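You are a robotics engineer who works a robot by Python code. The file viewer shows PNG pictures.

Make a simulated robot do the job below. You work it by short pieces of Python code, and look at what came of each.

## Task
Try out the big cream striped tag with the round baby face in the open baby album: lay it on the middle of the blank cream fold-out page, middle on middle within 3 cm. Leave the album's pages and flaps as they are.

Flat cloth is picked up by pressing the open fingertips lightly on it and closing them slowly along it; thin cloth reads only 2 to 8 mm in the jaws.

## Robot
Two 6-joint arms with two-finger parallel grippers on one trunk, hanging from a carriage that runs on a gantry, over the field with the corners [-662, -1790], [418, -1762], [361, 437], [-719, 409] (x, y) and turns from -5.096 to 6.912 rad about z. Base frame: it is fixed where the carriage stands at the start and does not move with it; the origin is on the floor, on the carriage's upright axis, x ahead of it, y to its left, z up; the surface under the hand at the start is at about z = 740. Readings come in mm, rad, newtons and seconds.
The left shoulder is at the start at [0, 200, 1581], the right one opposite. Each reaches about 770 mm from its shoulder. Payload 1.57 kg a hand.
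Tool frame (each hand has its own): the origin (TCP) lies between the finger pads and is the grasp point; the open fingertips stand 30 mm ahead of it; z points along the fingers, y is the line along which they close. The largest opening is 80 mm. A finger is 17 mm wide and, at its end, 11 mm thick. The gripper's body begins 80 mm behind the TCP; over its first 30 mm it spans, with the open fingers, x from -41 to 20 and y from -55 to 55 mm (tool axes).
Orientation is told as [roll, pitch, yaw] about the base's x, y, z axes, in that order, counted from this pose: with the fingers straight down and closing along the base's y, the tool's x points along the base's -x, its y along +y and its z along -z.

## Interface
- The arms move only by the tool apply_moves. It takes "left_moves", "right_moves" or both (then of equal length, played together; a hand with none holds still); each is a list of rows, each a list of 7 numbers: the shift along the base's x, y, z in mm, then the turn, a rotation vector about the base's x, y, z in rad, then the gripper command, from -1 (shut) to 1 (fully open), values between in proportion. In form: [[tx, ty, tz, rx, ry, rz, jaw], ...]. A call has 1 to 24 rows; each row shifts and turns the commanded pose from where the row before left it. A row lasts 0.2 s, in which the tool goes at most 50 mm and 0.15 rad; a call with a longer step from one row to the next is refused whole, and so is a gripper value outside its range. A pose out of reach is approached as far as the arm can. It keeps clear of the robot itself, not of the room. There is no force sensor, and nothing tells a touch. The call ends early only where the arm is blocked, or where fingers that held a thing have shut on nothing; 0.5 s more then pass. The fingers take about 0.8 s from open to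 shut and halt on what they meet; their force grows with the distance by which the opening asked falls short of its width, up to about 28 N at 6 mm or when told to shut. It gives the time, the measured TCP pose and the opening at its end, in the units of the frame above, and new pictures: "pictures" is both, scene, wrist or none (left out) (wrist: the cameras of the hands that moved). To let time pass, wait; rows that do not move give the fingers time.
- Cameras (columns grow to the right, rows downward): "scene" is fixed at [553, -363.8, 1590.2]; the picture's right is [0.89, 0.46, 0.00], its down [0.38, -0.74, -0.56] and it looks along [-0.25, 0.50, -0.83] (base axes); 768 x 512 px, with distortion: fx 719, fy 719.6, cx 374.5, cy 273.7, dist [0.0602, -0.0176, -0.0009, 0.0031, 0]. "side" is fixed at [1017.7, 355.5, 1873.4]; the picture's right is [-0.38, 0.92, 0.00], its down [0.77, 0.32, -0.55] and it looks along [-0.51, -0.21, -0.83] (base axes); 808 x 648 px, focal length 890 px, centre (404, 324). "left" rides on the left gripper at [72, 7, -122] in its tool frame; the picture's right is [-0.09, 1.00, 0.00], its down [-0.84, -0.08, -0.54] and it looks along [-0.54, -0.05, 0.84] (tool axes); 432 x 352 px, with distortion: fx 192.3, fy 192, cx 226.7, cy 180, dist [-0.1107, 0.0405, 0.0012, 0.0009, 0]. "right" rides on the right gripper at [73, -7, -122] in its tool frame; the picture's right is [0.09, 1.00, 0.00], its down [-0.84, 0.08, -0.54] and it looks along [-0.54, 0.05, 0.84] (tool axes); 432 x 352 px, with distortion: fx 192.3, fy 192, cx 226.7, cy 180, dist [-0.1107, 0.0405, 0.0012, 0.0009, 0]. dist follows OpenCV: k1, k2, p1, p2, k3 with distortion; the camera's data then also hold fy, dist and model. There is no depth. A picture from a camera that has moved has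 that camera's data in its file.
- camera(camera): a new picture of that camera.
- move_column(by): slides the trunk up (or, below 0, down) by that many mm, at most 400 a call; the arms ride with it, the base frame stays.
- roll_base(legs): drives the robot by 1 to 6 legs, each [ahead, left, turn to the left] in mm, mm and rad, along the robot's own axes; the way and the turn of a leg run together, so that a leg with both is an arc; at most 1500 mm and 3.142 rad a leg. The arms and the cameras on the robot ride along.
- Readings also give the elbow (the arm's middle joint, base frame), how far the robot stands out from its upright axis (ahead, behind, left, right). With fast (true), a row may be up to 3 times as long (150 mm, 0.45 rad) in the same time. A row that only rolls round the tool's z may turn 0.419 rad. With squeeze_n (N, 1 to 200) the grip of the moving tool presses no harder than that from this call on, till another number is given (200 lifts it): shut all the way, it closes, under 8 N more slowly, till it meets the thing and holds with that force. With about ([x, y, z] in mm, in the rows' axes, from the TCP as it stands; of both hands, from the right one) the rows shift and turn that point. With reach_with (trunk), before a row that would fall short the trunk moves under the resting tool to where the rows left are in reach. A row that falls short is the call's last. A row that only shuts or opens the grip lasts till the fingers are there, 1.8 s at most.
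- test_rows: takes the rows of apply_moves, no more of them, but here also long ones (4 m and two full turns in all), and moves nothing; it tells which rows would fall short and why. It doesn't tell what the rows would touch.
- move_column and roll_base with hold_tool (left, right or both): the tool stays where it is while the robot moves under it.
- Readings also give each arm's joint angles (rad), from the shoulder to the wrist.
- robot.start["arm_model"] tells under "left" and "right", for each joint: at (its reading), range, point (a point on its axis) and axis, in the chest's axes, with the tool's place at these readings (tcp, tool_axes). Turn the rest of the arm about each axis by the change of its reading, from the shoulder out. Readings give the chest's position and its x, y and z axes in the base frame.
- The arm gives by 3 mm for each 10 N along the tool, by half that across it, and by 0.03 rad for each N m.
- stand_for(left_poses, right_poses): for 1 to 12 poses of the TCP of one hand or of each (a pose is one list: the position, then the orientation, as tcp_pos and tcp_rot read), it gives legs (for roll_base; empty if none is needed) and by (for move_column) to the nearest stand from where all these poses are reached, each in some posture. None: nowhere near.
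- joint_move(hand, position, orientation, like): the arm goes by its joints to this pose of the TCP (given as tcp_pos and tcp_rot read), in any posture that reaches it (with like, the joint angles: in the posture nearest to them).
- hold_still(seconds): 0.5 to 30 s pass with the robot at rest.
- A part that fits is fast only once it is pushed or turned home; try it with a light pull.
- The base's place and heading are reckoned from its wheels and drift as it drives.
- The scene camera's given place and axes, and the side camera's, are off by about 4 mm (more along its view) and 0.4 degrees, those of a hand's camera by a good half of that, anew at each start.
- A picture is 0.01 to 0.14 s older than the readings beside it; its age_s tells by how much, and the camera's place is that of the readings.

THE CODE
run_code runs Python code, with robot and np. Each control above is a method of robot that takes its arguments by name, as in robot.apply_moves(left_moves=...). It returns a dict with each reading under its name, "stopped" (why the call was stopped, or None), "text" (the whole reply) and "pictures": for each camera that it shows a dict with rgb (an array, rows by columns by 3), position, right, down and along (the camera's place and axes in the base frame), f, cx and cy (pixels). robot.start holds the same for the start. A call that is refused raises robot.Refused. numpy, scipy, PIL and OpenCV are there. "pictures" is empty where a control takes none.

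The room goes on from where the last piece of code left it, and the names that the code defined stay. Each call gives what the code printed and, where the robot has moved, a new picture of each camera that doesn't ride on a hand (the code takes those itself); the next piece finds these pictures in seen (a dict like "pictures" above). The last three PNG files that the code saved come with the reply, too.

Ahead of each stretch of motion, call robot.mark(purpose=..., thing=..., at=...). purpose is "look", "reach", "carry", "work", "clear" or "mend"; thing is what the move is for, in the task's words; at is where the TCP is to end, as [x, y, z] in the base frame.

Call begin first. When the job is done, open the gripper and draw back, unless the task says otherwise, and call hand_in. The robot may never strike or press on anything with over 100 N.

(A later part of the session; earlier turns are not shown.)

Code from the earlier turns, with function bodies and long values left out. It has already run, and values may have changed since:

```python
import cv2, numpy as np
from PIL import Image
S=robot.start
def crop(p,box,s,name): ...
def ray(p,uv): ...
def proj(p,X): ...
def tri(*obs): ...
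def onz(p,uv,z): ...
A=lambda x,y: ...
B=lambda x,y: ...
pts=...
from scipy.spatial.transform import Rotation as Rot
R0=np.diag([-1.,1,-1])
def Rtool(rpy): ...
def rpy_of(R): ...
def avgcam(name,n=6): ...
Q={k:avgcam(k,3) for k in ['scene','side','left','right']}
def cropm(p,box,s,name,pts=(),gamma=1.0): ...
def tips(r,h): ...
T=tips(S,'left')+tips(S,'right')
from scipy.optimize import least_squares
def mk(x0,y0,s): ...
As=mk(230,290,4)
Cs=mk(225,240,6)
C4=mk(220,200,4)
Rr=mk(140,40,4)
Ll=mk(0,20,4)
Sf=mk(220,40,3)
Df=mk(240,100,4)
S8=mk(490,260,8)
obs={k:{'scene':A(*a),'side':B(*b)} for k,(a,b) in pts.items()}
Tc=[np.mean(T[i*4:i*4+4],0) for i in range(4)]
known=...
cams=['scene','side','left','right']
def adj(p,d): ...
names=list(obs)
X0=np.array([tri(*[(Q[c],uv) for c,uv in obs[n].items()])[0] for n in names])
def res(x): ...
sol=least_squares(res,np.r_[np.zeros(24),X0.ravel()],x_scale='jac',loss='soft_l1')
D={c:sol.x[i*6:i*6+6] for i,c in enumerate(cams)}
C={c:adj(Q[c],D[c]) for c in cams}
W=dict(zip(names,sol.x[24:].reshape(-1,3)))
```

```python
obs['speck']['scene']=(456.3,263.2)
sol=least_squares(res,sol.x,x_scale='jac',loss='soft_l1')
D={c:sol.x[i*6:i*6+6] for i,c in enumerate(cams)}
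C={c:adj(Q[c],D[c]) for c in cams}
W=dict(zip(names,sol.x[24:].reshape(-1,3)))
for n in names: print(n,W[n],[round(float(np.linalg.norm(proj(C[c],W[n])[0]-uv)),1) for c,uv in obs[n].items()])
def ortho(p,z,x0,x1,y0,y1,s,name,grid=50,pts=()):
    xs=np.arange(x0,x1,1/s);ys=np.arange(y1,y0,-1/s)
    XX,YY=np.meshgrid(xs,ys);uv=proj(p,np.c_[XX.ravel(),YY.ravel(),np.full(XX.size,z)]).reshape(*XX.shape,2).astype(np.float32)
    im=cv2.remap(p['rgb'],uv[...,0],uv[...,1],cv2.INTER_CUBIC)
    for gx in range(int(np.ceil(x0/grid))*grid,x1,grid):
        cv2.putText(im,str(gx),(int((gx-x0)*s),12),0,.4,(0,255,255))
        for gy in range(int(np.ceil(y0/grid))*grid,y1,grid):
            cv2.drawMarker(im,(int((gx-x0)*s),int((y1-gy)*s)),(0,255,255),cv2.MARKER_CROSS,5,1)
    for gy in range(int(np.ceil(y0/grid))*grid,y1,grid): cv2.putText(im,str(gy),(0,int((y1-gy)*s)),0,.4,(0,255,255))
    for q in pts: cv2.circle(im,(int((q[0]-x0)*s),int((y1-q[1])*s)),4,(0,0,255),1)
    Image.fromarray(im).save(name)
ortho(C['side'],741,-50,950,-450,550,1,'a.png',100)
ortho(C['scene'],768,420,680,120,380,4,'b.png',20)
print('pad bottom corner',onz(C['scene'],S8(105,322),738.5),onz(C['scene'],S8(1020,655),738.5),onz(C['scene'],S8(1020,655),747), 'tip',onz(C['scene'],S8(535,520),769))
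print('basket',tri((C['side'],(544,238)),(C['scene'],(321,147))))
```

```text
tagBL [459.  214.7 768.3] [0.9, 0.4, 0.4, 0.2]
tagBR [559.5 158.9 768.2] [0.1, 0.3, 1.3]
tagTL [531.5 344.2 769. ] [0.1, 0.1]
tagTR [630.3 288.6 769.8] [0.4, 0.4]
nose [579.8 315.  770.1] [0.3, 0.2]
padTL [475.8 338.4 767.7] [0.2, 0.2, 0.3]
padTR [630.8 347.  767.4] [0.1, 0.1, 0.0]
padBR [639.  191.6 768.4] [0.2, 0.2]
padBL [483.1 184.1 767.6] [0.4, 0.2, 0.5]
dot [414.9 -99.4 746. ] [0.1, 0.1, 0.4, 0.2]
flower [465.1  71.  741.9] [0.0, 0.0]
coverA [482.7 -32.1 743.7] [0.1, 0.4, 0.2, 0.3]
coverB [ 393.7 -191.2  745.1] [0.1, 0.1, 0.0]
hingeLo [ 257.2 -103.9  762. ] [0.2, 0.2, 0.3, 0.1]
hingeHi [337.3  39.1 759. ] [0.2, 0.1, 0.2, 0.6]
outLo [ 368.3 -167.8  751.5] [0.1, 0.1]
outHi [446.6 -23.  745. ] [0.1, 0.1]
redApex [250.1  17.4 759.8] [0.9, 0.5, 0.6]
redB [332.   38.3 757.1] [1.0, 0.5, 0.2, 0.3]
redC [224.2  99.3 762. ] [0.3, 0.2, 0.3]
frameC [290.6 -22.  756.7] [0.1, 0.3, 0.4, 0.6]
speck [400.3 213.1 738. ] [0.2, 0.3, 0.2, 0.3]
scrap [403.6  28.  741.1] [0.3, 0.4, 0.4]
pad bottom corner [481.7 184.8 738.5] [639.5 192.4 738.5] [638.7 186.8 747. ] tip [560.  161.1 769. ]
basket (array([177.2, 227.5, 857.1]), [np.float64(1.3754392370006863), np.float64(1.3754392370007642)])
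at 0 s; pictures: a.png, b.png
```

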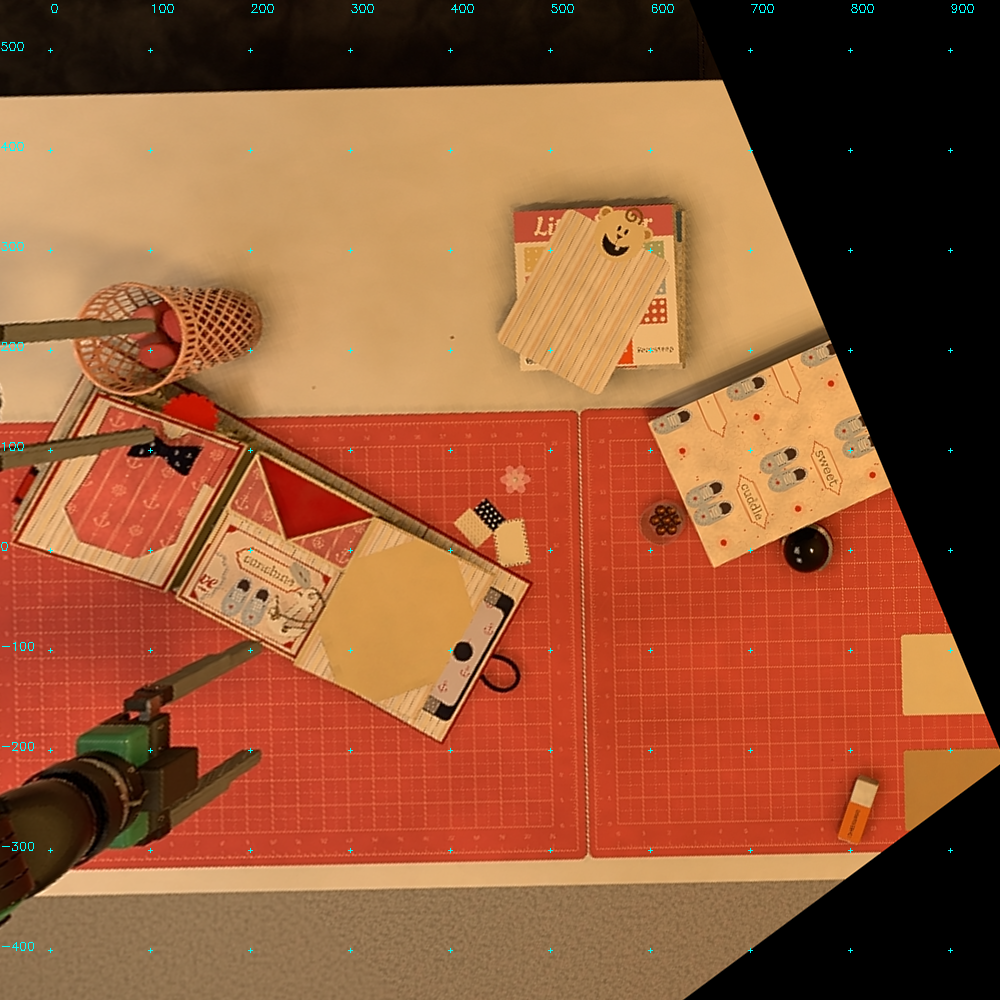

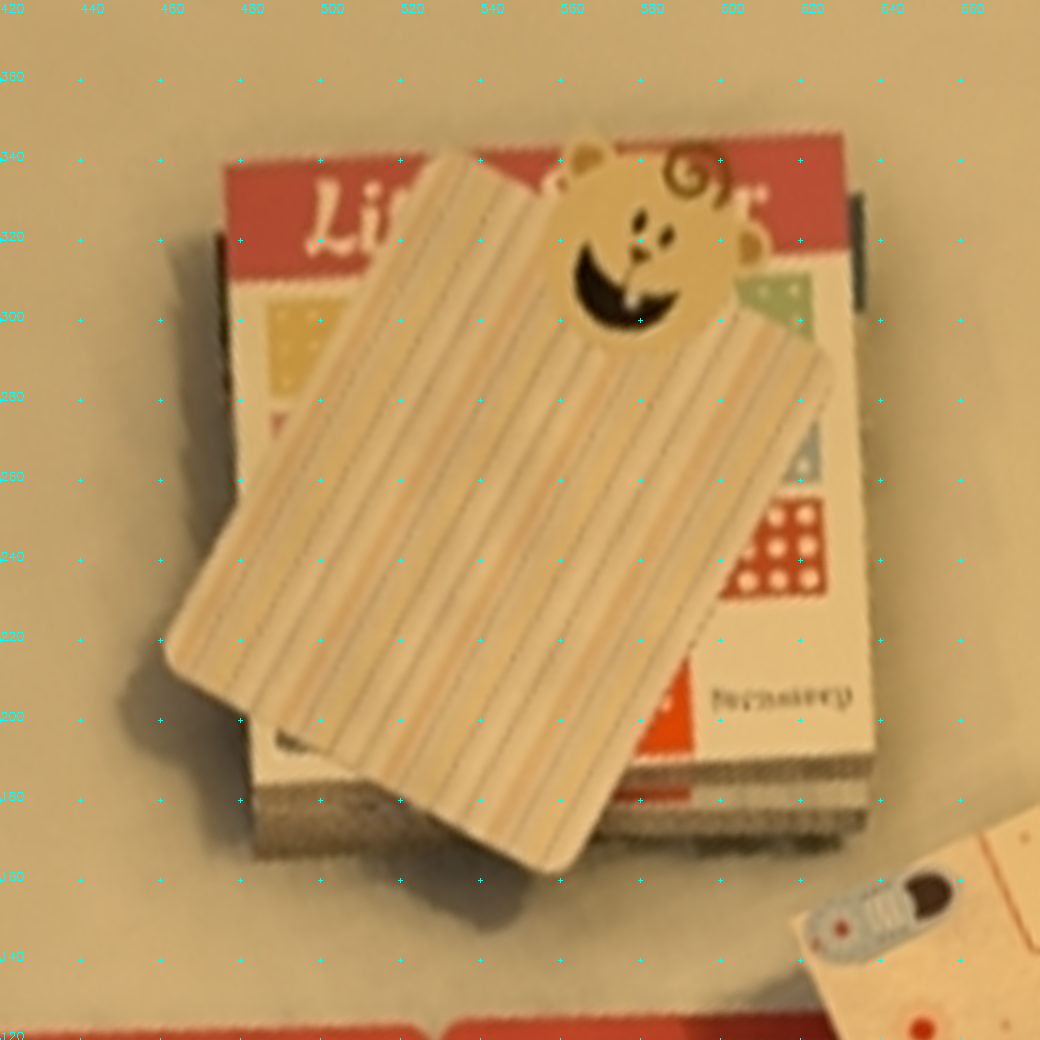

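```python
AM=S['arm_model']
def fk(h,q,full=False):
    m=AM[h];R=np.eye(3);t=np.zeros(3);ps=[];axs=[]
    for i in range(7):
        p=np.array(m['point'][i]);a=np.array(m['axis'][i]);ps.append(R@p+t);axs.append(R@a)
        if i==2: continue
        Ri=Rot.from_rotvec(a/np.linalg.norm(a)*(q[i]-m['at'][i])).as_matrix()
        t=t+R@(p-Ri@p);R=R@Ri
    pos=R@np.array(m['tcp'])+t;Rt=R@np.array(m['tool_axes']).T
    return (pos,Rt,ps,axs) if full else (pos,Rt)
def ik(h,pos,R,q0):
    q=np.array(q0,float)
    for it in range(60):
        p,Rt,ps,axs=fk(h,q,True)
        e=np.r_[(pos-p)/300,Rot.from_matrix(R@Rt.T).as_rotvec()]
        if np.linalg.norm(e)<1e-4:break
        J=np.array([np.r_[np.cross(a,p-c)/300,a] for a,c in zip(axs,ps)]).T
        dq=J.T@np.linalg.solve(J@J.T+1e-4*np.eye(6),e);q+=dq*min(1,.4/np.abs(dq).max())
    return q,np.linalg.norm(e)
def Rh(psi,th):
    psi,th=np.radians([psi,th]);z=np.array([np.cos(psi)*np.cos(th),np.sin(psi)*np.cos(th),-np.sin(th)]);x=np.array([-np.sin(psi),np.cos(psi),0])
    return np.c_[x,np.cross(z,x),z]
tagC=np.mean([W[k] for k in('tagBL','tagBR','tagTL','tagTR')],0);pageC=np.mean([W[k] for k in('hingeLo','hingeHi','outLo','outHi')],0)
print(tagC,pageC,np.degrees(np.arctan2(*(W['tagTL']-W['tagBL'])[1::-1])),np.degrees(np.arctan2(*(W['hingeHi']-W['hingeLo'])[1::-1])))
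print('paper',tri((C['scene'],(598,350)),(C['side'],(369,495))),tri((C['scene'],(615,471.5)),(C['side'],(250,498.5))))
np.set_printoptions(precision=2,suppress=True)
rng=np.array(AM['right']['range']);idx=[0,1,3,4,5,6]
out=[]
for psi in(75,85):
  tipg=np.array([557,180,765.]);d=pageC-tagC
  poses=[(tipg,20),(tipg+[0,0,100],20),(tipg+d/2+[0,0,100],20),(tipg+d+[0,0,70],20),(tipg+d+[0,0,20],45),(tipg+d+[-10,-40,80],45)]
  for sx in(100,150,200,250,300):
   for sy in(-150,-200,-250,-300,-350):
    for sz in(1181,1230,1280):
      ch=np.array([sx,sy+199.6,sz]);q=np.array([-.3,.3,0,1,-1.5,1.2,1.2]);mg=9;qs=[]
      for tp,th in poses:
        R=Rh(psi,th);q,e=ik('right',tp-30*R[:,2]-ch,R,q);qs.append(q.copy())
        mg=min(mg,np.min(np.minimum(q-rng[:,0],rng[:,1]-q)[idx])) if e<1e-3 else -9
        if mg<0:break
      if mg>0:out.append((mg,psi,sx,sy,sz,np.array(qs)))
out.sort(key=lambda o:-o[0])
for o in out[:20]:print(o[:5])
print(out[0][5])
```

```text
[545.1 251.6 768.8] [352.3 -63.9 754.4] 60.76496736888074 60.742884044270454
paper (array([616. , 138.2, 788.2]), [np.float64(1.3735235271026671), np.float64(1.3735235271025645)]) (array([678.2,  -2.1, 787.5]), [np.float64(0.31693298624302346), np.float64(0.31693298624296246)])
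Traceback (most recent call last):
  File "code7", line 43, in <module>
    print(out[0][5])
          ~~~^^^
IndexError: list index out of range
at 0 s; pictures: none, as the robot has not moved
```

```python
def allik(h,pos,R):
    sols=[]
    for q4 in(-2,-.7,.7,2):
      for q5 in(-.8,1.2):
        for q6 in(-2,0,2):
            q,e=ik(h,pos,R,[0,.3,0,1,q4,q5,q6]);q=(q+np.pi)%(2*np.pi)-np.pi
            if e<1e-3 and not any(np.abs(q-s).max()<.02 for s in sols) and abs(q[0])<1.9 and q[3]>.25:sols.append(q)
    return sols
ch=np.array([200,-300+199.6,1181])
for tp,th in poses:
    R=Rh(75,th);print(tp,th,allik('right',tp-30*R[:,2]-ch,R))
pl=[list(tp-30*Rh(80,th)[:,2])+list(rpy_of(Rh(80,th))) for tp,th in poses]
print(robot.stand_for(right_poses=[[float(v) for v in p] for p in pl])['text'])
```

```text
[557. 180. 765.] 20 [array([-0.7 ,  0.44,  0.  ,  0.98,  1.18, -0.62,  0.24]), array([-0.7 ,  0.44,  0.  ,  0.98, -1.96,  0.62, -2.9 ])]
[557. 180. 865.] 20 [array([-0.7 ,  0.41,  0.  ,  1.46, -2.37,  0.88, -2.36]), array([-0.7 ,  0.41,  0.  ,  1.46,  0.77, -0.88,  0.78])]
[460.64  22.25 857.77] 20 [array([-0.43, -0.14,  0.  ,  2.14,  0.91, -1.16,  0.7 ]), array([-0.43, -0.14,  0.  ,  2.15, -2.23,  1.16, -2.44])]
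[ 364.28 -135.5   820.54] 20 [array([ 0.58, -0.5 ,  0.  ,  2.25,  1.26, -1.93,  0.07]), array([ 0.58, -0.5 ,  0.  ,  2.25, -1.88,  1.93, -3.07])]
[ 364.28 -135.5   770.54] 45 [array([ 0.08, -0.49,  0.  ,  2.43,  0.78, -1.7 ,  0.38]), array([ 0.08, -0.49,  0.  ,  2.43, -2.36,  1.71, -2.76])]
[ 354.28 -175.5   830.54] 45 [array([ 0.43, -0.39,  0.  ,  2.65, -2.17,  2.14, -2.71]), array([ 0.43, -0.39,  0.  ,  2.65,  0.97, -2.14,  0.43])]
legs: None
by: None
at 0 s; pictures: scene, side
```

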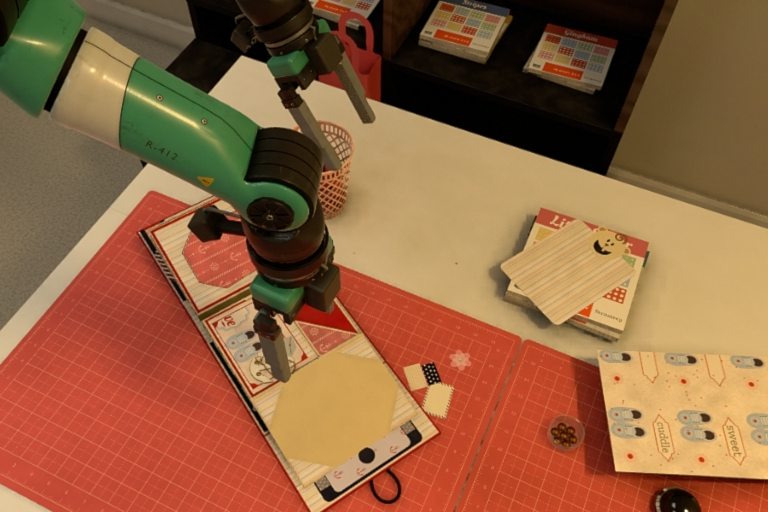

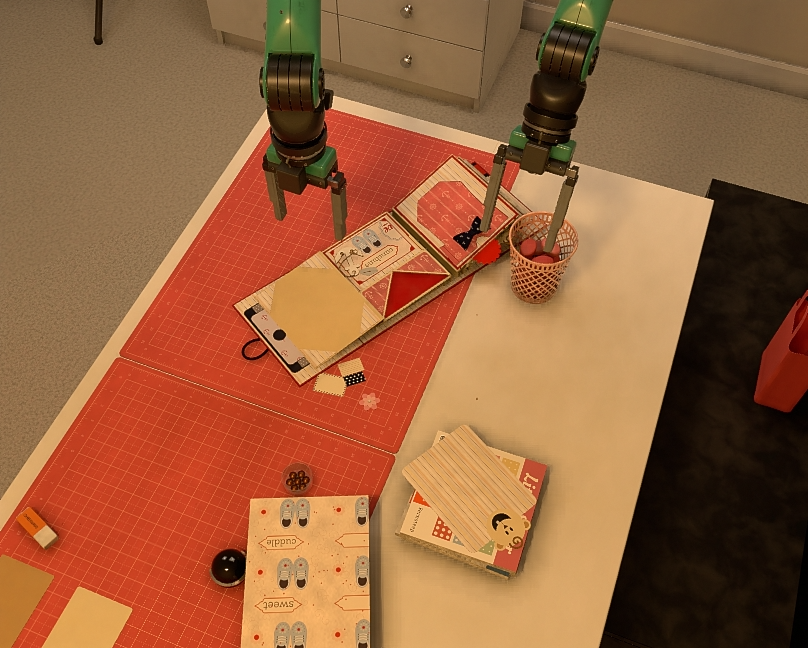

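```python
psi=80;hd=np.array([np.cos(np.radians(psi)),np.sin(np.radians(psi)),0]);up=np.array([0,0,1.])
tipg=np.array([557,182.5,768.])
poses=[(tipg-60*hd+45*up,20),(tipg,20),(tipg+10*hd+90*up,20),(tipg+3*up+5*hd,40),(tipg-50*hd+15*up,40),(tipg-70*hd+60*up,35)]
h=.45;Rb=Rot.from_euler('z',h).as_matrix()
out=[]
for sx in range(200,381,20):
  for sy in range(-400,-199,20):
    for sz in(1200,1230,1260,1290):
      ch=np.array([sx,sy,sz])+Rb@[0,199.6,0];q=np.array([-.3,.3,0,1,1.2,-.6,.2]);mg=9;qs=[]
      for tp,th in poses:
        R=Rh(psi,th);q,e=ik('right',Rb.T@(tp-30*R[:,2]-ch),Rb.T@R,q);qs.append(q.copy())
        mg=min(mg,np.min(np.minimum(q-rng[:,0],rng[:,1]-q)[idx]),-q[5]-.3,q[3]-.55) if e<1e-3 else -9
        if mg<0:break
      if mg>0:out.append((mg,sx,sy,sz,ch,np.array(qs)))
out.sort(key=lambda o:-o[0])
for o in out[:15]:print(o[:5])
for o in out[:3]:print(o[5])
```

```text
(np.float64(0.1145403323943377), 360, -280, 1290, array([ 273.18, -100.27, 1290.  ]))
(np.float64(0.11358528613554086), 340, -300, 1290, array([ 253.18, -120.27, 1290.  ]))
(np.float64(0.09946094069049427), 380, -240, 1290, array([ 293.18,  -60.27, 1290.  ]))
(np.float64(0.09695825307635231), 360, -300, 1290, array([ 273.18, -120.27, 1290.  ]))
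(np.float64(0.08811764759352908), 380, -260, 1290, array([ 293.18,  -80.27, 1290.  ]))
(np.float64(0.08579385507293524), 360, -260, 1290, array([ 273.18,  -80.27, 1290.  ]))
(np.float64(0.08233931353430257), 340, -280, 1290, array([ 253.18, -100.27, 1290.  ]))
(np.float64(0.07110547830446656), 360, -320, 1290, array([ 273.18, -140.27, 1290.  ]))
(np.float64(0.06550862542710612), 380, -220, 1290, array([ 293.18,  -40.27, 1290.  ]))
(np.float64(0.06078447992435598), 340, -340, 1260, array([ 253.18, -160.27, 1260.  ]))
(np.float64(0.05741254227821441), 380, -280, 1290, array([ 293.18, -100.27, 1290.  ]))
(np.float64(0.053441732121603414), 320, -280, 1290, array([ 233.18, -100.27, 1290.  ]))
(np.float64(0.05268324479298647), 360, -240, 1290, array([ 273.18,  -60.27, 1290.  ]))
(np.float64(0.04862788899574566), 340, -260, 1290, array([ 253.18,  -80.27, 1290.  ]))
(np.float64(0.047553800960326686), 320, -340, 1260, array([ 233.18, -160.27, 1260.  ]))
[[-0.41 -0.11  0.    1.46  1.26 -0.53  0.15]
 [-0.52  0.17  0.    0.9   1.85 -0.42 -0.45]
 [-0.53  0.06  0.    1.47  0.89 -0.5   0.59]
 [-0.58  0.2   0.    1.24  0.47 -0.65  0.95]
 [-0.51  0.01  0.    1.53  0.48 -0.78  0.93]
 [-0.45 -0.1   0.    1.77  0.55 -0.85  0.89]]
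[[-0.4  -0.02  0.    1.36  1.27 -0.54  0.14]
 [-0.5   0.31  0.    0.69  1.98 -0.46 -0.61]
 [-0.52  0.15  0.    1.34  0.95 -0.5   0.53]
 [-0.56  0.3   0.    1.08  0.52 -0.61  0.88]
 [-0.49  0.1   0.    1.42  0.5  -0.77  0.89]
 [-0.44 -0.01  0.    1.67  0.56 -0.85  0.87]]
[[-0.35 -0.25  0.    1.58  1.3  -0.58  0.09]
 [-0.49 -0.    0.    1.13  1.71 -0.43 -0.32]
 [-0.51 -0.09  0.    1.63  0.89 -0.53  0.59]
 [-0.57  0.04  0.    1.45  0.45 -0.7   0.97]
 [-0.48 -0.14  0.    1.69  0.5  -0.8   0.89]
 [-0.41 -0.25  0.    1.9   0.59 -0.86  0.83]]
at 0 s; pictures: none, as the robot has not moved
```

```python
h=.55;Rb=Rot.from_euler('z',h).as_matrix()
chG=np.array([345,-280,1290.])+Rb@[0,199.6,0]
Rg=Rh(psi,20);pre=tipg-60*hd+45*up-30*Rg[:,2]
qpre,e=ik('right',Rb.T@(pre-chG),Rb.T@Rg,[-.3,0,0,1.4,1.2,-.55,.15]);print(chG,pre,qpre,e)
def pose(r,hn):return np.array(r[hn+'_tcp_pos'],float),Rtool(r[hn+'_tcp_rot'])
def rows_from(p0,Rs,path,jaw):
    rows=[];jaw=np.broadcast_to(jaw,len(path))
    for (p,R),j in zip(path,jaw):
        rows.append([float(v) for v in np.r_[p-p0,Rot.from_matrix(R@Rs.T).as_rotvec(),j]]);p0,Rs=p,R
    return rows
def ease(n): t=np.arange(1,n+1)/n; return .5*t+.5*(3*t**2-2*t**3)
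ch0=np.array([0,0,1581.2])
def jpath(hn,qa,qb,n):
    pa,Ra=fk(hn,qa);path=[fk(hn,qa+(qb-qa)*s) for s in ease(n)];return pa,Ra,path
n=13
qa=np.array(AM['right']['at']);rr=rows_from(*jpath('right',qa,qpre,n),1-1.3*ease(n))
qa=np.array(AM['left']['at']);qb=qa.copy();qb[3]=2.25;lr=rows_from(*jpath('left',qa,qb,n),1)
print(np.array(rr));print(np.array(lr));print(fk('left',qb),fk('right',qpre))
print(robot.test_rows(left_moves=lr,right_moves=rr)['text'])
```

```text
[ 240.67 -109.84 1290.  ] [541.69  95.65 823.26] [-0.26 -0.08  0.    1.42  1.28 -0.58  0.12] 6.0701993965307434e-05
[[ 0.74  9.94 -1.31  0.06 -0.02 -0.03  0.94]
 [ 1.51 12.71 -0.08  0.08 -0.02 -0.04  0.86]
 [ 2.51 14.41  2.35  0.09 -0.03 -0.04  0.76]
 [ 3.56 14.91  5.8   0.1  -0.04 -0.05  0.65]
 [ 4.44 14.17  9.87  0.11 -0.04 -0.06  0.54]
 [ 4.97 12.29 14.06  0.11 -0.04 -0.06  0.41]
 [ 5.01  9.54 17.84  0.11 -0.04 -0.06  0.29]
 [ 4.55  6.31 20.71  0.11 -0.04 -0.06  0.16]
 [ 3.69  3.06 22.3   0.1  -0.04 -0.06  0.05]
 [ 2.61  0.22 22.42  0.09 -0.04 -0.06 -0.06]
 [ 1.53 -1.86 21.03  0.08 -0.03 -0.05 -0.16]
 [ 0.64 -2.98 18.2   0.07 -0.02 -0.04 -0.24]
 [ 0.06 -3.08 14.09  0.05 -0.02 -0.03 -0.3 ]]
[[12.89 -0.   11.87 -0.   -0.04 -0.    1.  ]
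 [16.29 -0.   16.43 -0.   -0.05 -0.    1.  ]
 [18.38 -0.   20.76 -0.   -0.06 -0.    1.  ]
 [19.17 -0.   24.74 -0.   -0.07 -0.    1.  ]
 [18.75 -0.   28.18 -0.   -0.08  0.    1.  ]
 [17.29 -0.   30.87 -0.   -0.08  0.    1.  ]
 [15.01 -0.   32.6  -0.   -0.08 -0.    1.  ]
 [12.22 -0.   33.2  -0.   -0.08 -0.    1.  ]
 [ 9.22 -0.   32.57 -0.   -0.08 -0.    1.  ]
 [ 6.33 -0.   30.65 -0.   -0.07  0.    1.  ]
 [ 3.82 -0.   27.46 -0.   -0.06 -0.    1.  ]
 [ 1.89 -0.   23.06 -0.   -0.05 -0.    1.  ]
 [ 0.65 -0.   17.51 -0.   -0.04  0.    1.  ]]
(array([ 381.12,  199.47, -304.4 ]), array([[-0.24,  0.  ,  0.97],
       [-0.  ,  1.  , -0.  ],
       [-0.97, -0.  , -0.24]])) (array([ 364.02,   17.84, -466.73]), array([[-0.75,  0.23,  0.62],
       [ 0.66,  0.26,  0.7 ],
       [ 0.  ,  0.94, -0.34]]))
every row is in reach
at 0 s; pictures: scene, side
```

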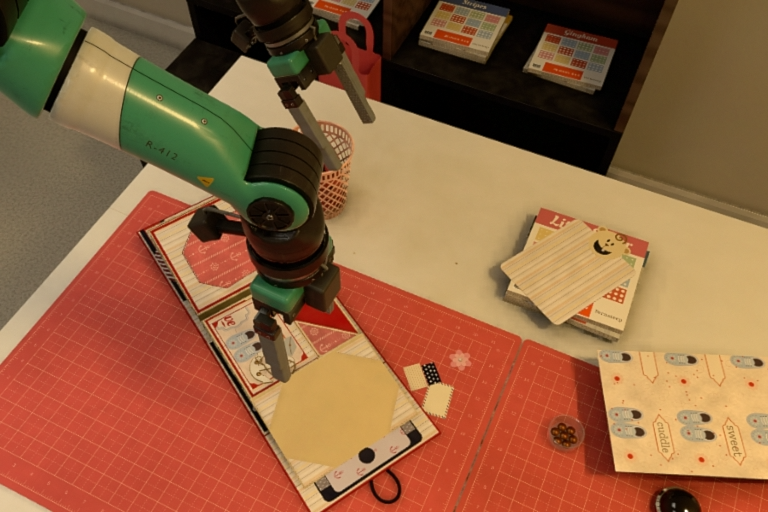

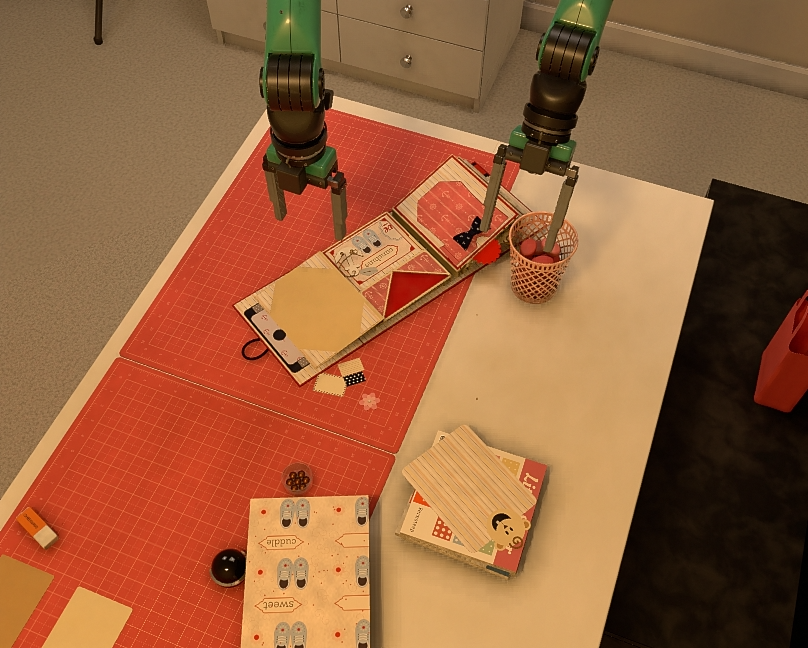

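```python
robot.mark(purpose='reach',thing='big cream striped tag with the round baby face',at=[float(v) for v in tipg-30*Rg[:,2]])
r=robot.apply_moves(left_moves=lr,right_moves=rr);print(r['text'])
if r['stopped'] is None:
    dl=(chG-np.array(r['chest position']))*[1,1,0]
    v=Rot.from_euler('z',-h/2).apply(dl)/(np.sin(h/2)/(h/2))
    r=robot.roll_base(legs=[[float(v[0]),float(v[1]),h]]);print(r['text'])
```

```text
time: 3.5
left_tcp_pos: [381.7, 199.0, 1277.0]
left_tcp_rot: [0.003, -1.33, -0.005]
left_gripper_width: 80.0
left_joint angles: [0.0, -0.342, 0.0, 2.25, 0.003, -0.578, -0.003]
left_elbow: [-70.2, 199.0, 1286.1]
right_tcp_pos: [363.4, 16.0, 1114.8]
right_tcp_rot: [1.222, 0.001, -0.721]
right_gripper_width: 26.9
right_joint angles: [-0.25, -0.08, 0.0, 1.428, 1.276, -0.586, 0.122]
right_elbow: [5.8, -196.7, 1275.1]
left joints allow a turn about the tool's z of: [2.967, -2.967]
right joints allow a turn about the tool's z of: [2.793, -3.142]
trunk travel left (down, up): [-581.0, 55.0]
robot x, y, heading: [0.7, 2.6, -0.003]
stands out: [412.0, 127.0, 263.0, 276.0]
chest position: [0.8, -0.2, 1581.2]
chest axes: [[1.0, 0.0, 0.0], [0.0, 1.0, 0.0], [0.0, 0.0, 1.0]]
time: 5.6
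left_tcp_pos: [464.4, 257.3, 1277.5]
left_tcp_rot: [0.003, -1.332, 0.541]
left_gripper_width: 80.0
left_joint angles: [0.0, -0.342, 0.0, 2.25, 0.003, -0.578, -0.003]
left_elbow: [76.6, 22.7, 1284.9]
right_tcp_pos: [543.7, 91.7, 1116.0]
right_tcp_rot: [1.224, -0.002, -0.178]
right_gripper_width: 26.9
right_joint angles: [-0.251, -0.08, 0.0, 1.428, 1.274, -0.585, 0.122]
right_elbow: [351.8, -275.1, 1278.1]
trunk travel left (down, up): [-581.0, 55.0]
robot x, y, heading: [243.5, -108.2, 0.545]
stands out: [412.0, 127.0, 263.0, 276.0]
chest position: [240.6, -110.8, 1581.1]
chest axes: [[0.855, 0.5187, 0.0], [-0.5187, 0.855, 0.0], [0.0, 0.0, 1.0]]
at 6 s; pictures: scene, side
```

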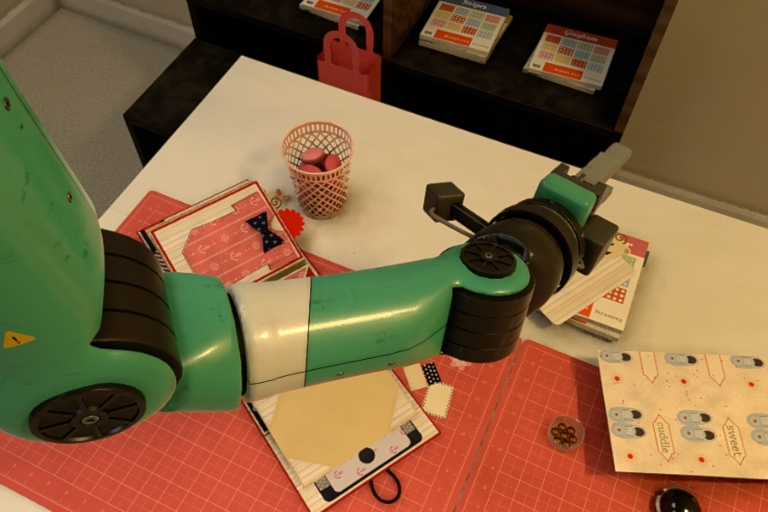

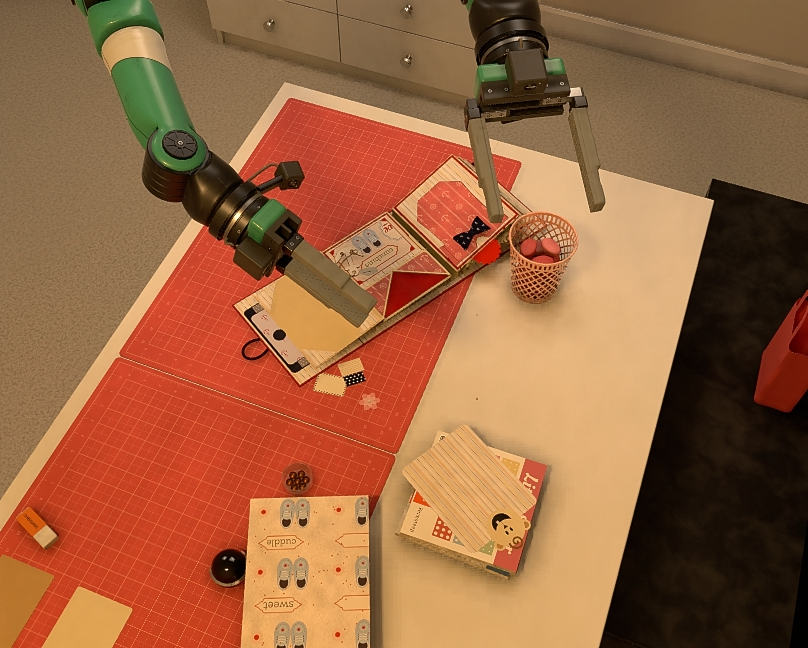

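```python
rhi=r;Qhi={k:avgcam(k,2) for k in['scene','side','right']}
r=robot.move_column(by=-295);print(r['text'])
def shots(n=3):
    o={k:avgcam(k,n) for k in['scene','side','right']}
    for k in('scene','side'):o[k]=adj(o[k],D[k])
    return o
Q1=shots();r1=r
K0=np.array([558,161.,768.7])
PT=tips(r,'right')+[W[k] for k in('tagBL','tagTL','tagTR','padBL','padBR','padTL','padTR','speck','flower')]+[K0]
cropm(Q1['scene'],(400,220,680,460),4,'a.png',PT,.8)
cropm(Q1['side'],(240,340,520,600),4,'b.png',PT,.8)
cropm(Q1['right'],(0,0,432,352),3,'c.png',PT,.8)
```

```text
time: 9.7
left_tcp_pos: [465.1, 257.3, 982.0]
left_tcp_rot: [0.001, -1.334, 0.541]
left_gripper_width: 80.0
left_joint angles: [0.0, -0.342, 0.0, 2.253, 0.003, -0.581, -0.003]
left_elbow: [77.6, 24.2, 990.9]
right_tcp_pos: [543.3, 92.7, 820.8]
right_tcp_rot: [1.224, -0.002, -0.176]
right_gripper_width: 26.9
right_joint angles: [-0.251, -0.08, 0.0, 1.433, 1.269, -0.585, 0.129]
right_elbow: [355.5, -274.4, 983.1]
trunk travel left (down, up): [-286.0, 350.0]
robot x, y, heading: [244.0, -108.4, 0.547]
stands out: [412.0, 127.0, 263.0, 276.0]
chest position: [242.6, -110.9, 1285.7]
chest axes: [[0.8547, 0.5191, 0.0], [-0.5191, 0.8547, 0.0], [0.0, 0.0, 1.0]]
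at 10 s; pictures: scene, side, a.png, b.png, c.png
```

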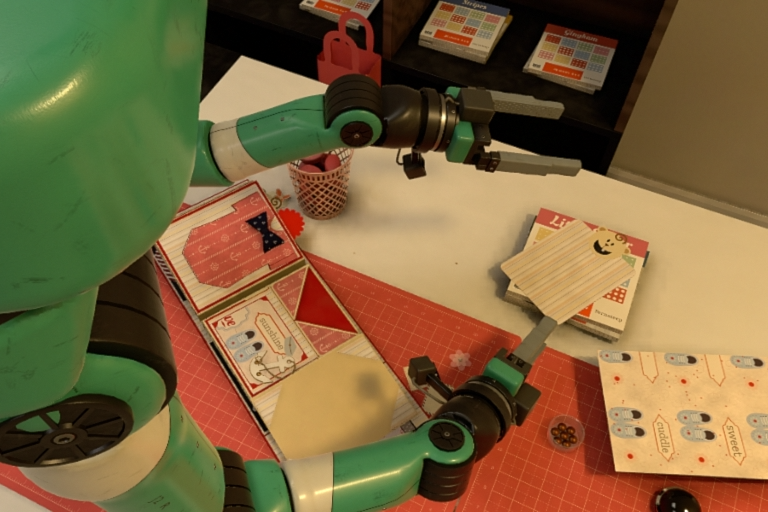

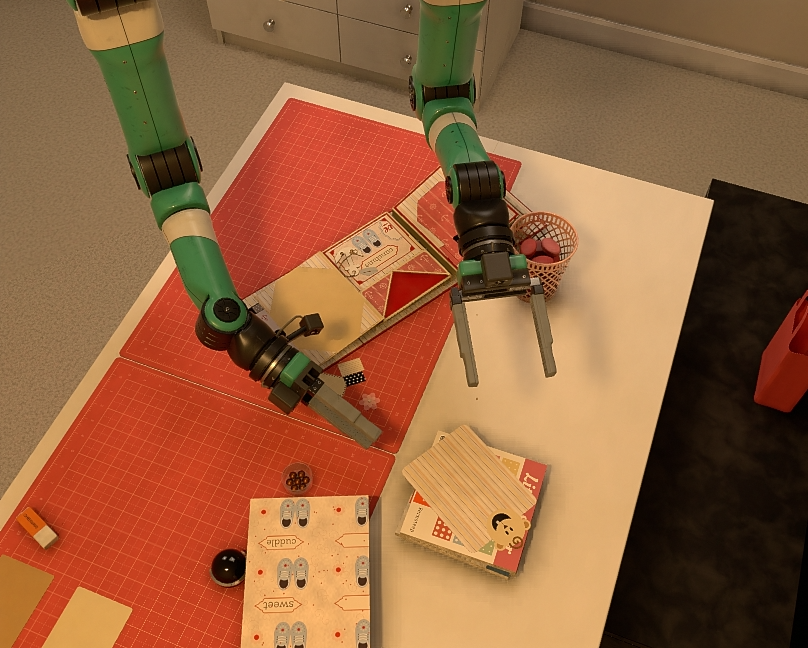

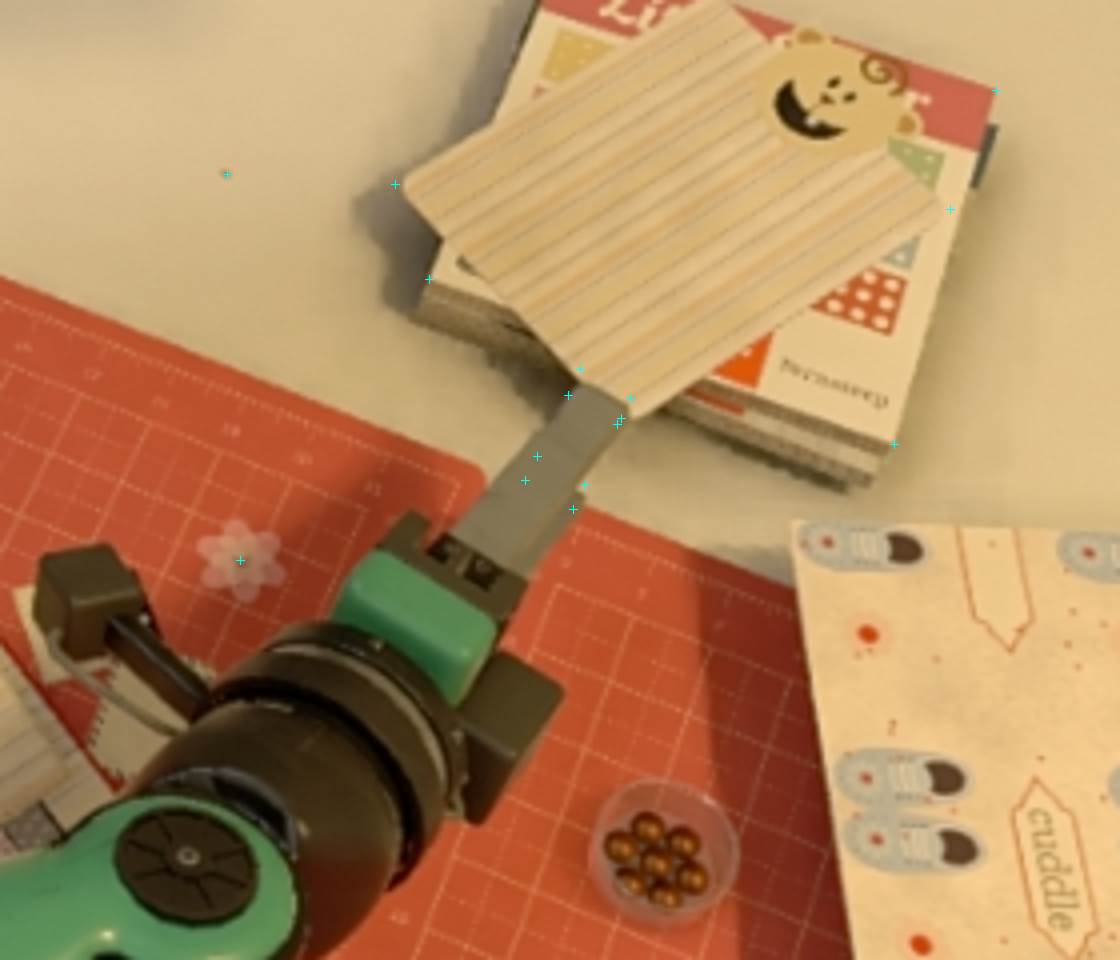

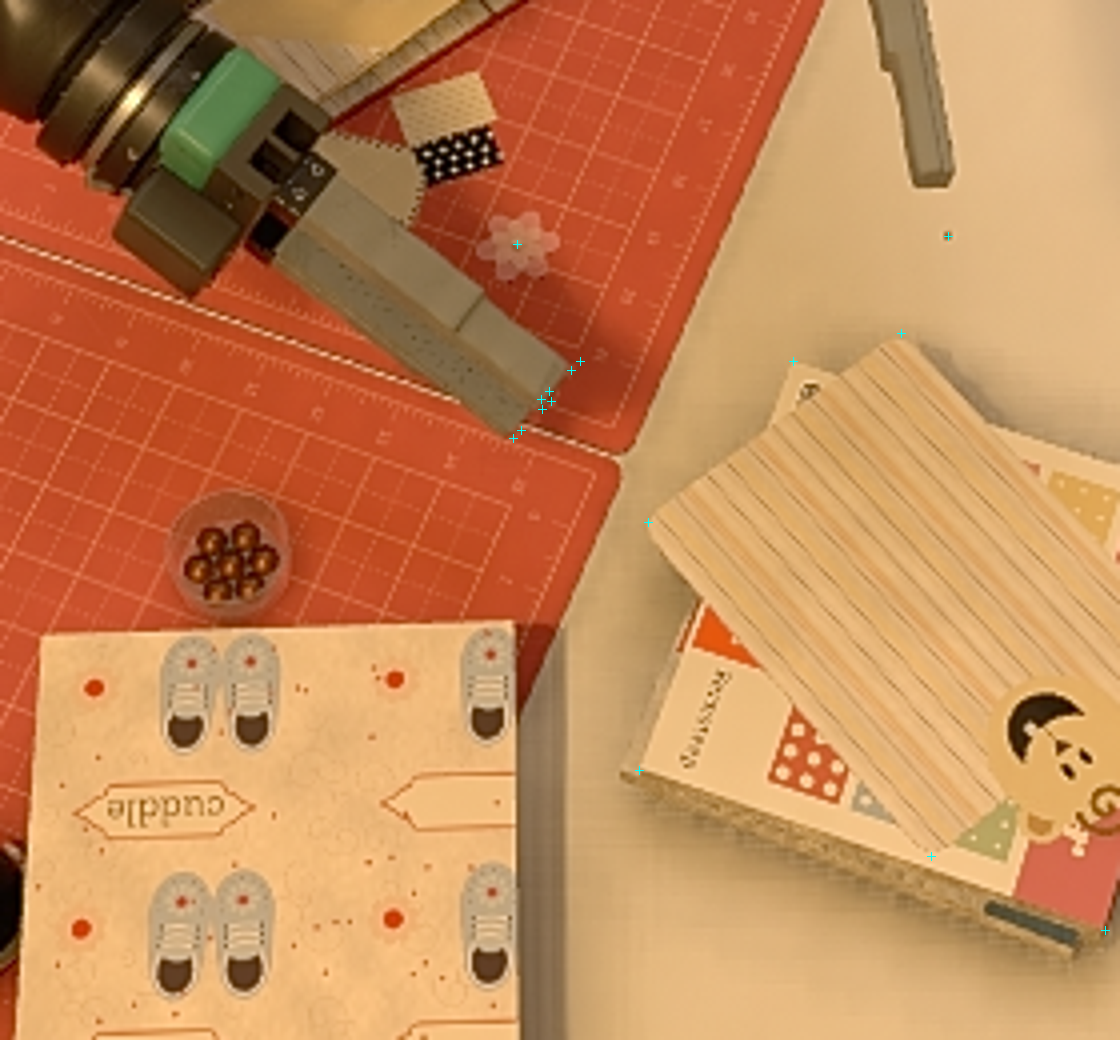

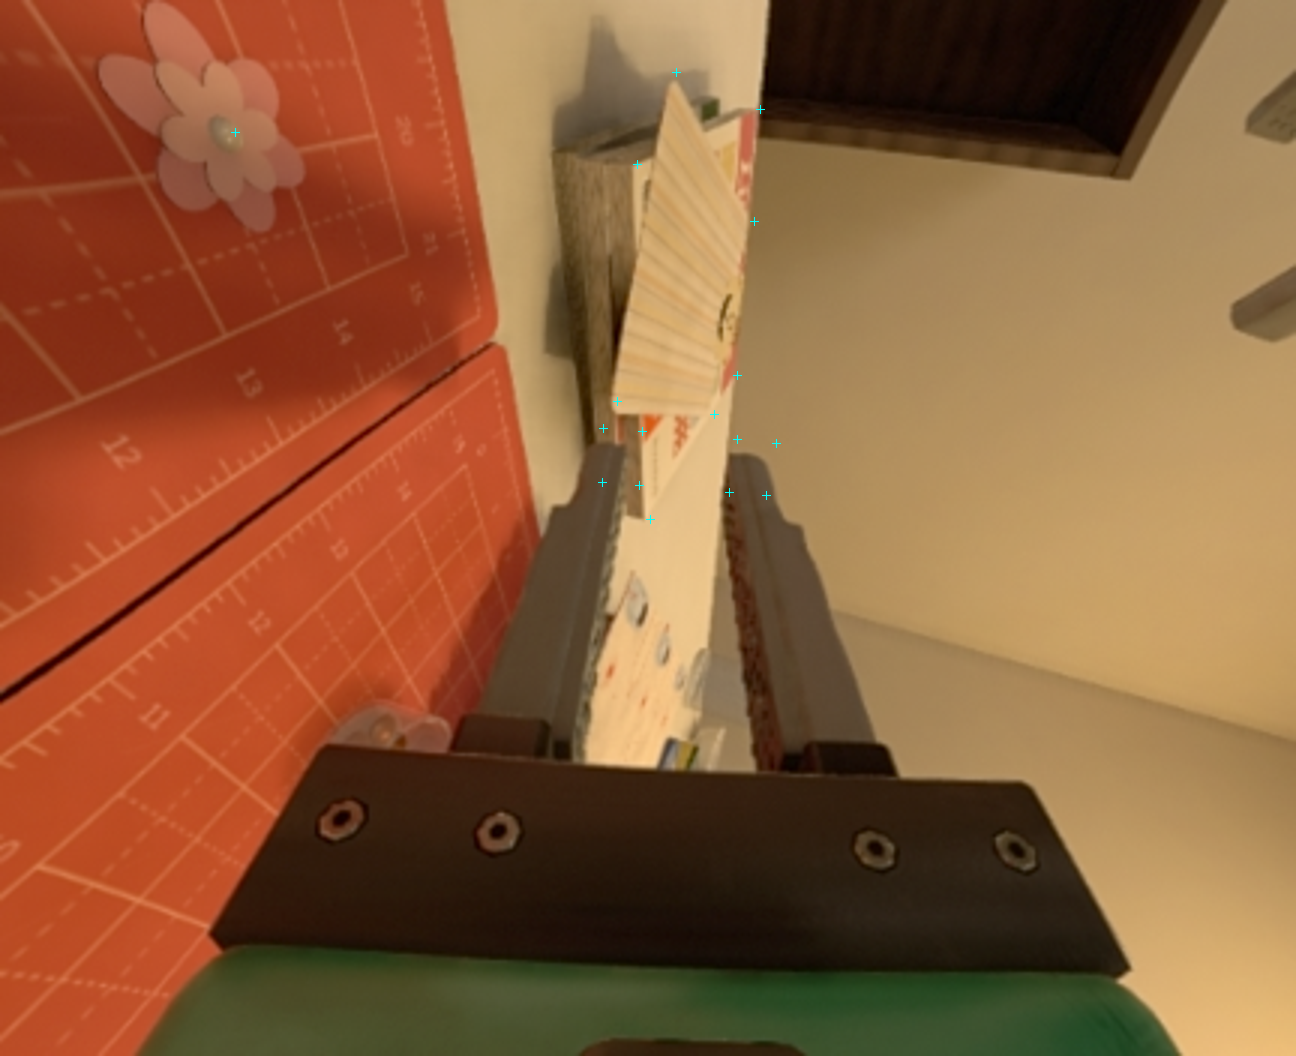

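```python
tipg=np.array([556,182.5,768.]);G=tipg-30*Rg[:,2]
p0,Rc=pose(r,'right');p3=G-24*hd+1.5*up
pm=p3-18*hd+6*up
path=[((1-s)**2*p0+2*s*(1-s)*pm+s*s*p3,Rg) for s in ease(6)]
JO=-.3
r=robot.apply_moves(right_moves=rows_from(p0,Rc,path,JO));print(r['text'],p3)
Q2=shots();r2=r
PT=tips(r,'right')+[W[k] for k in('tagBL','tagTL','tagTR','padBL','padBR','padTL','padTR','speck','flower')]+[K0]
cropm(Q2['scene'],(470,260,630,400),6,'a.png',PT,.8)
cropm(Q2['side'],(330,390,490,540),6,'b.png',PT,.8)
cropm(Q2['right'],(130,0,330,230),5,'c.png',PT,.8)
```

```text
time: 11.3
left_tcp_pos: [463.9, 258.1, 982.6]
left_tcp_rot: [0.003, -1.332, 0.541]
left_gripper_width: 80.0
left_joint angles: [0.0, -0.342, 0.0, 2.25, 0.003, -0.578, -0.003]
left_elbow: [77.6, 24.2, 990.9]
right_tcp_pos: [547.0, 130.4, 777.5]
right_tcp_rot: [1.224, -0.002, -0.176]
right_gripper_width: 26.9
right_joint angles: [-0.344, 0.105, 0.0, 1.014, 1.686, -0.475, -0.316]
right_elbow: [383.7, -232.1, 988.6]
right joints allow a turn about the tool's z of: [3.316, -2.618]
trunk travel left (down, up): [-286.0, 350.0]
robot x, y, heading: [244.0, -108.4, 0.547]
stands out: [417.0, 127.0, 263.0, 280.0]
chest position: [242.6, -111.0, 1285.8]
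chest axes: [[0.8547, 0.5191, 0.0], [-0.5191, 0.8547, 0.0], [0.0, 0.0, 1.0]] [546.94 131.1  779.76]
at 11 s; pictures: scene, side, a.png, b.png, c.png
```

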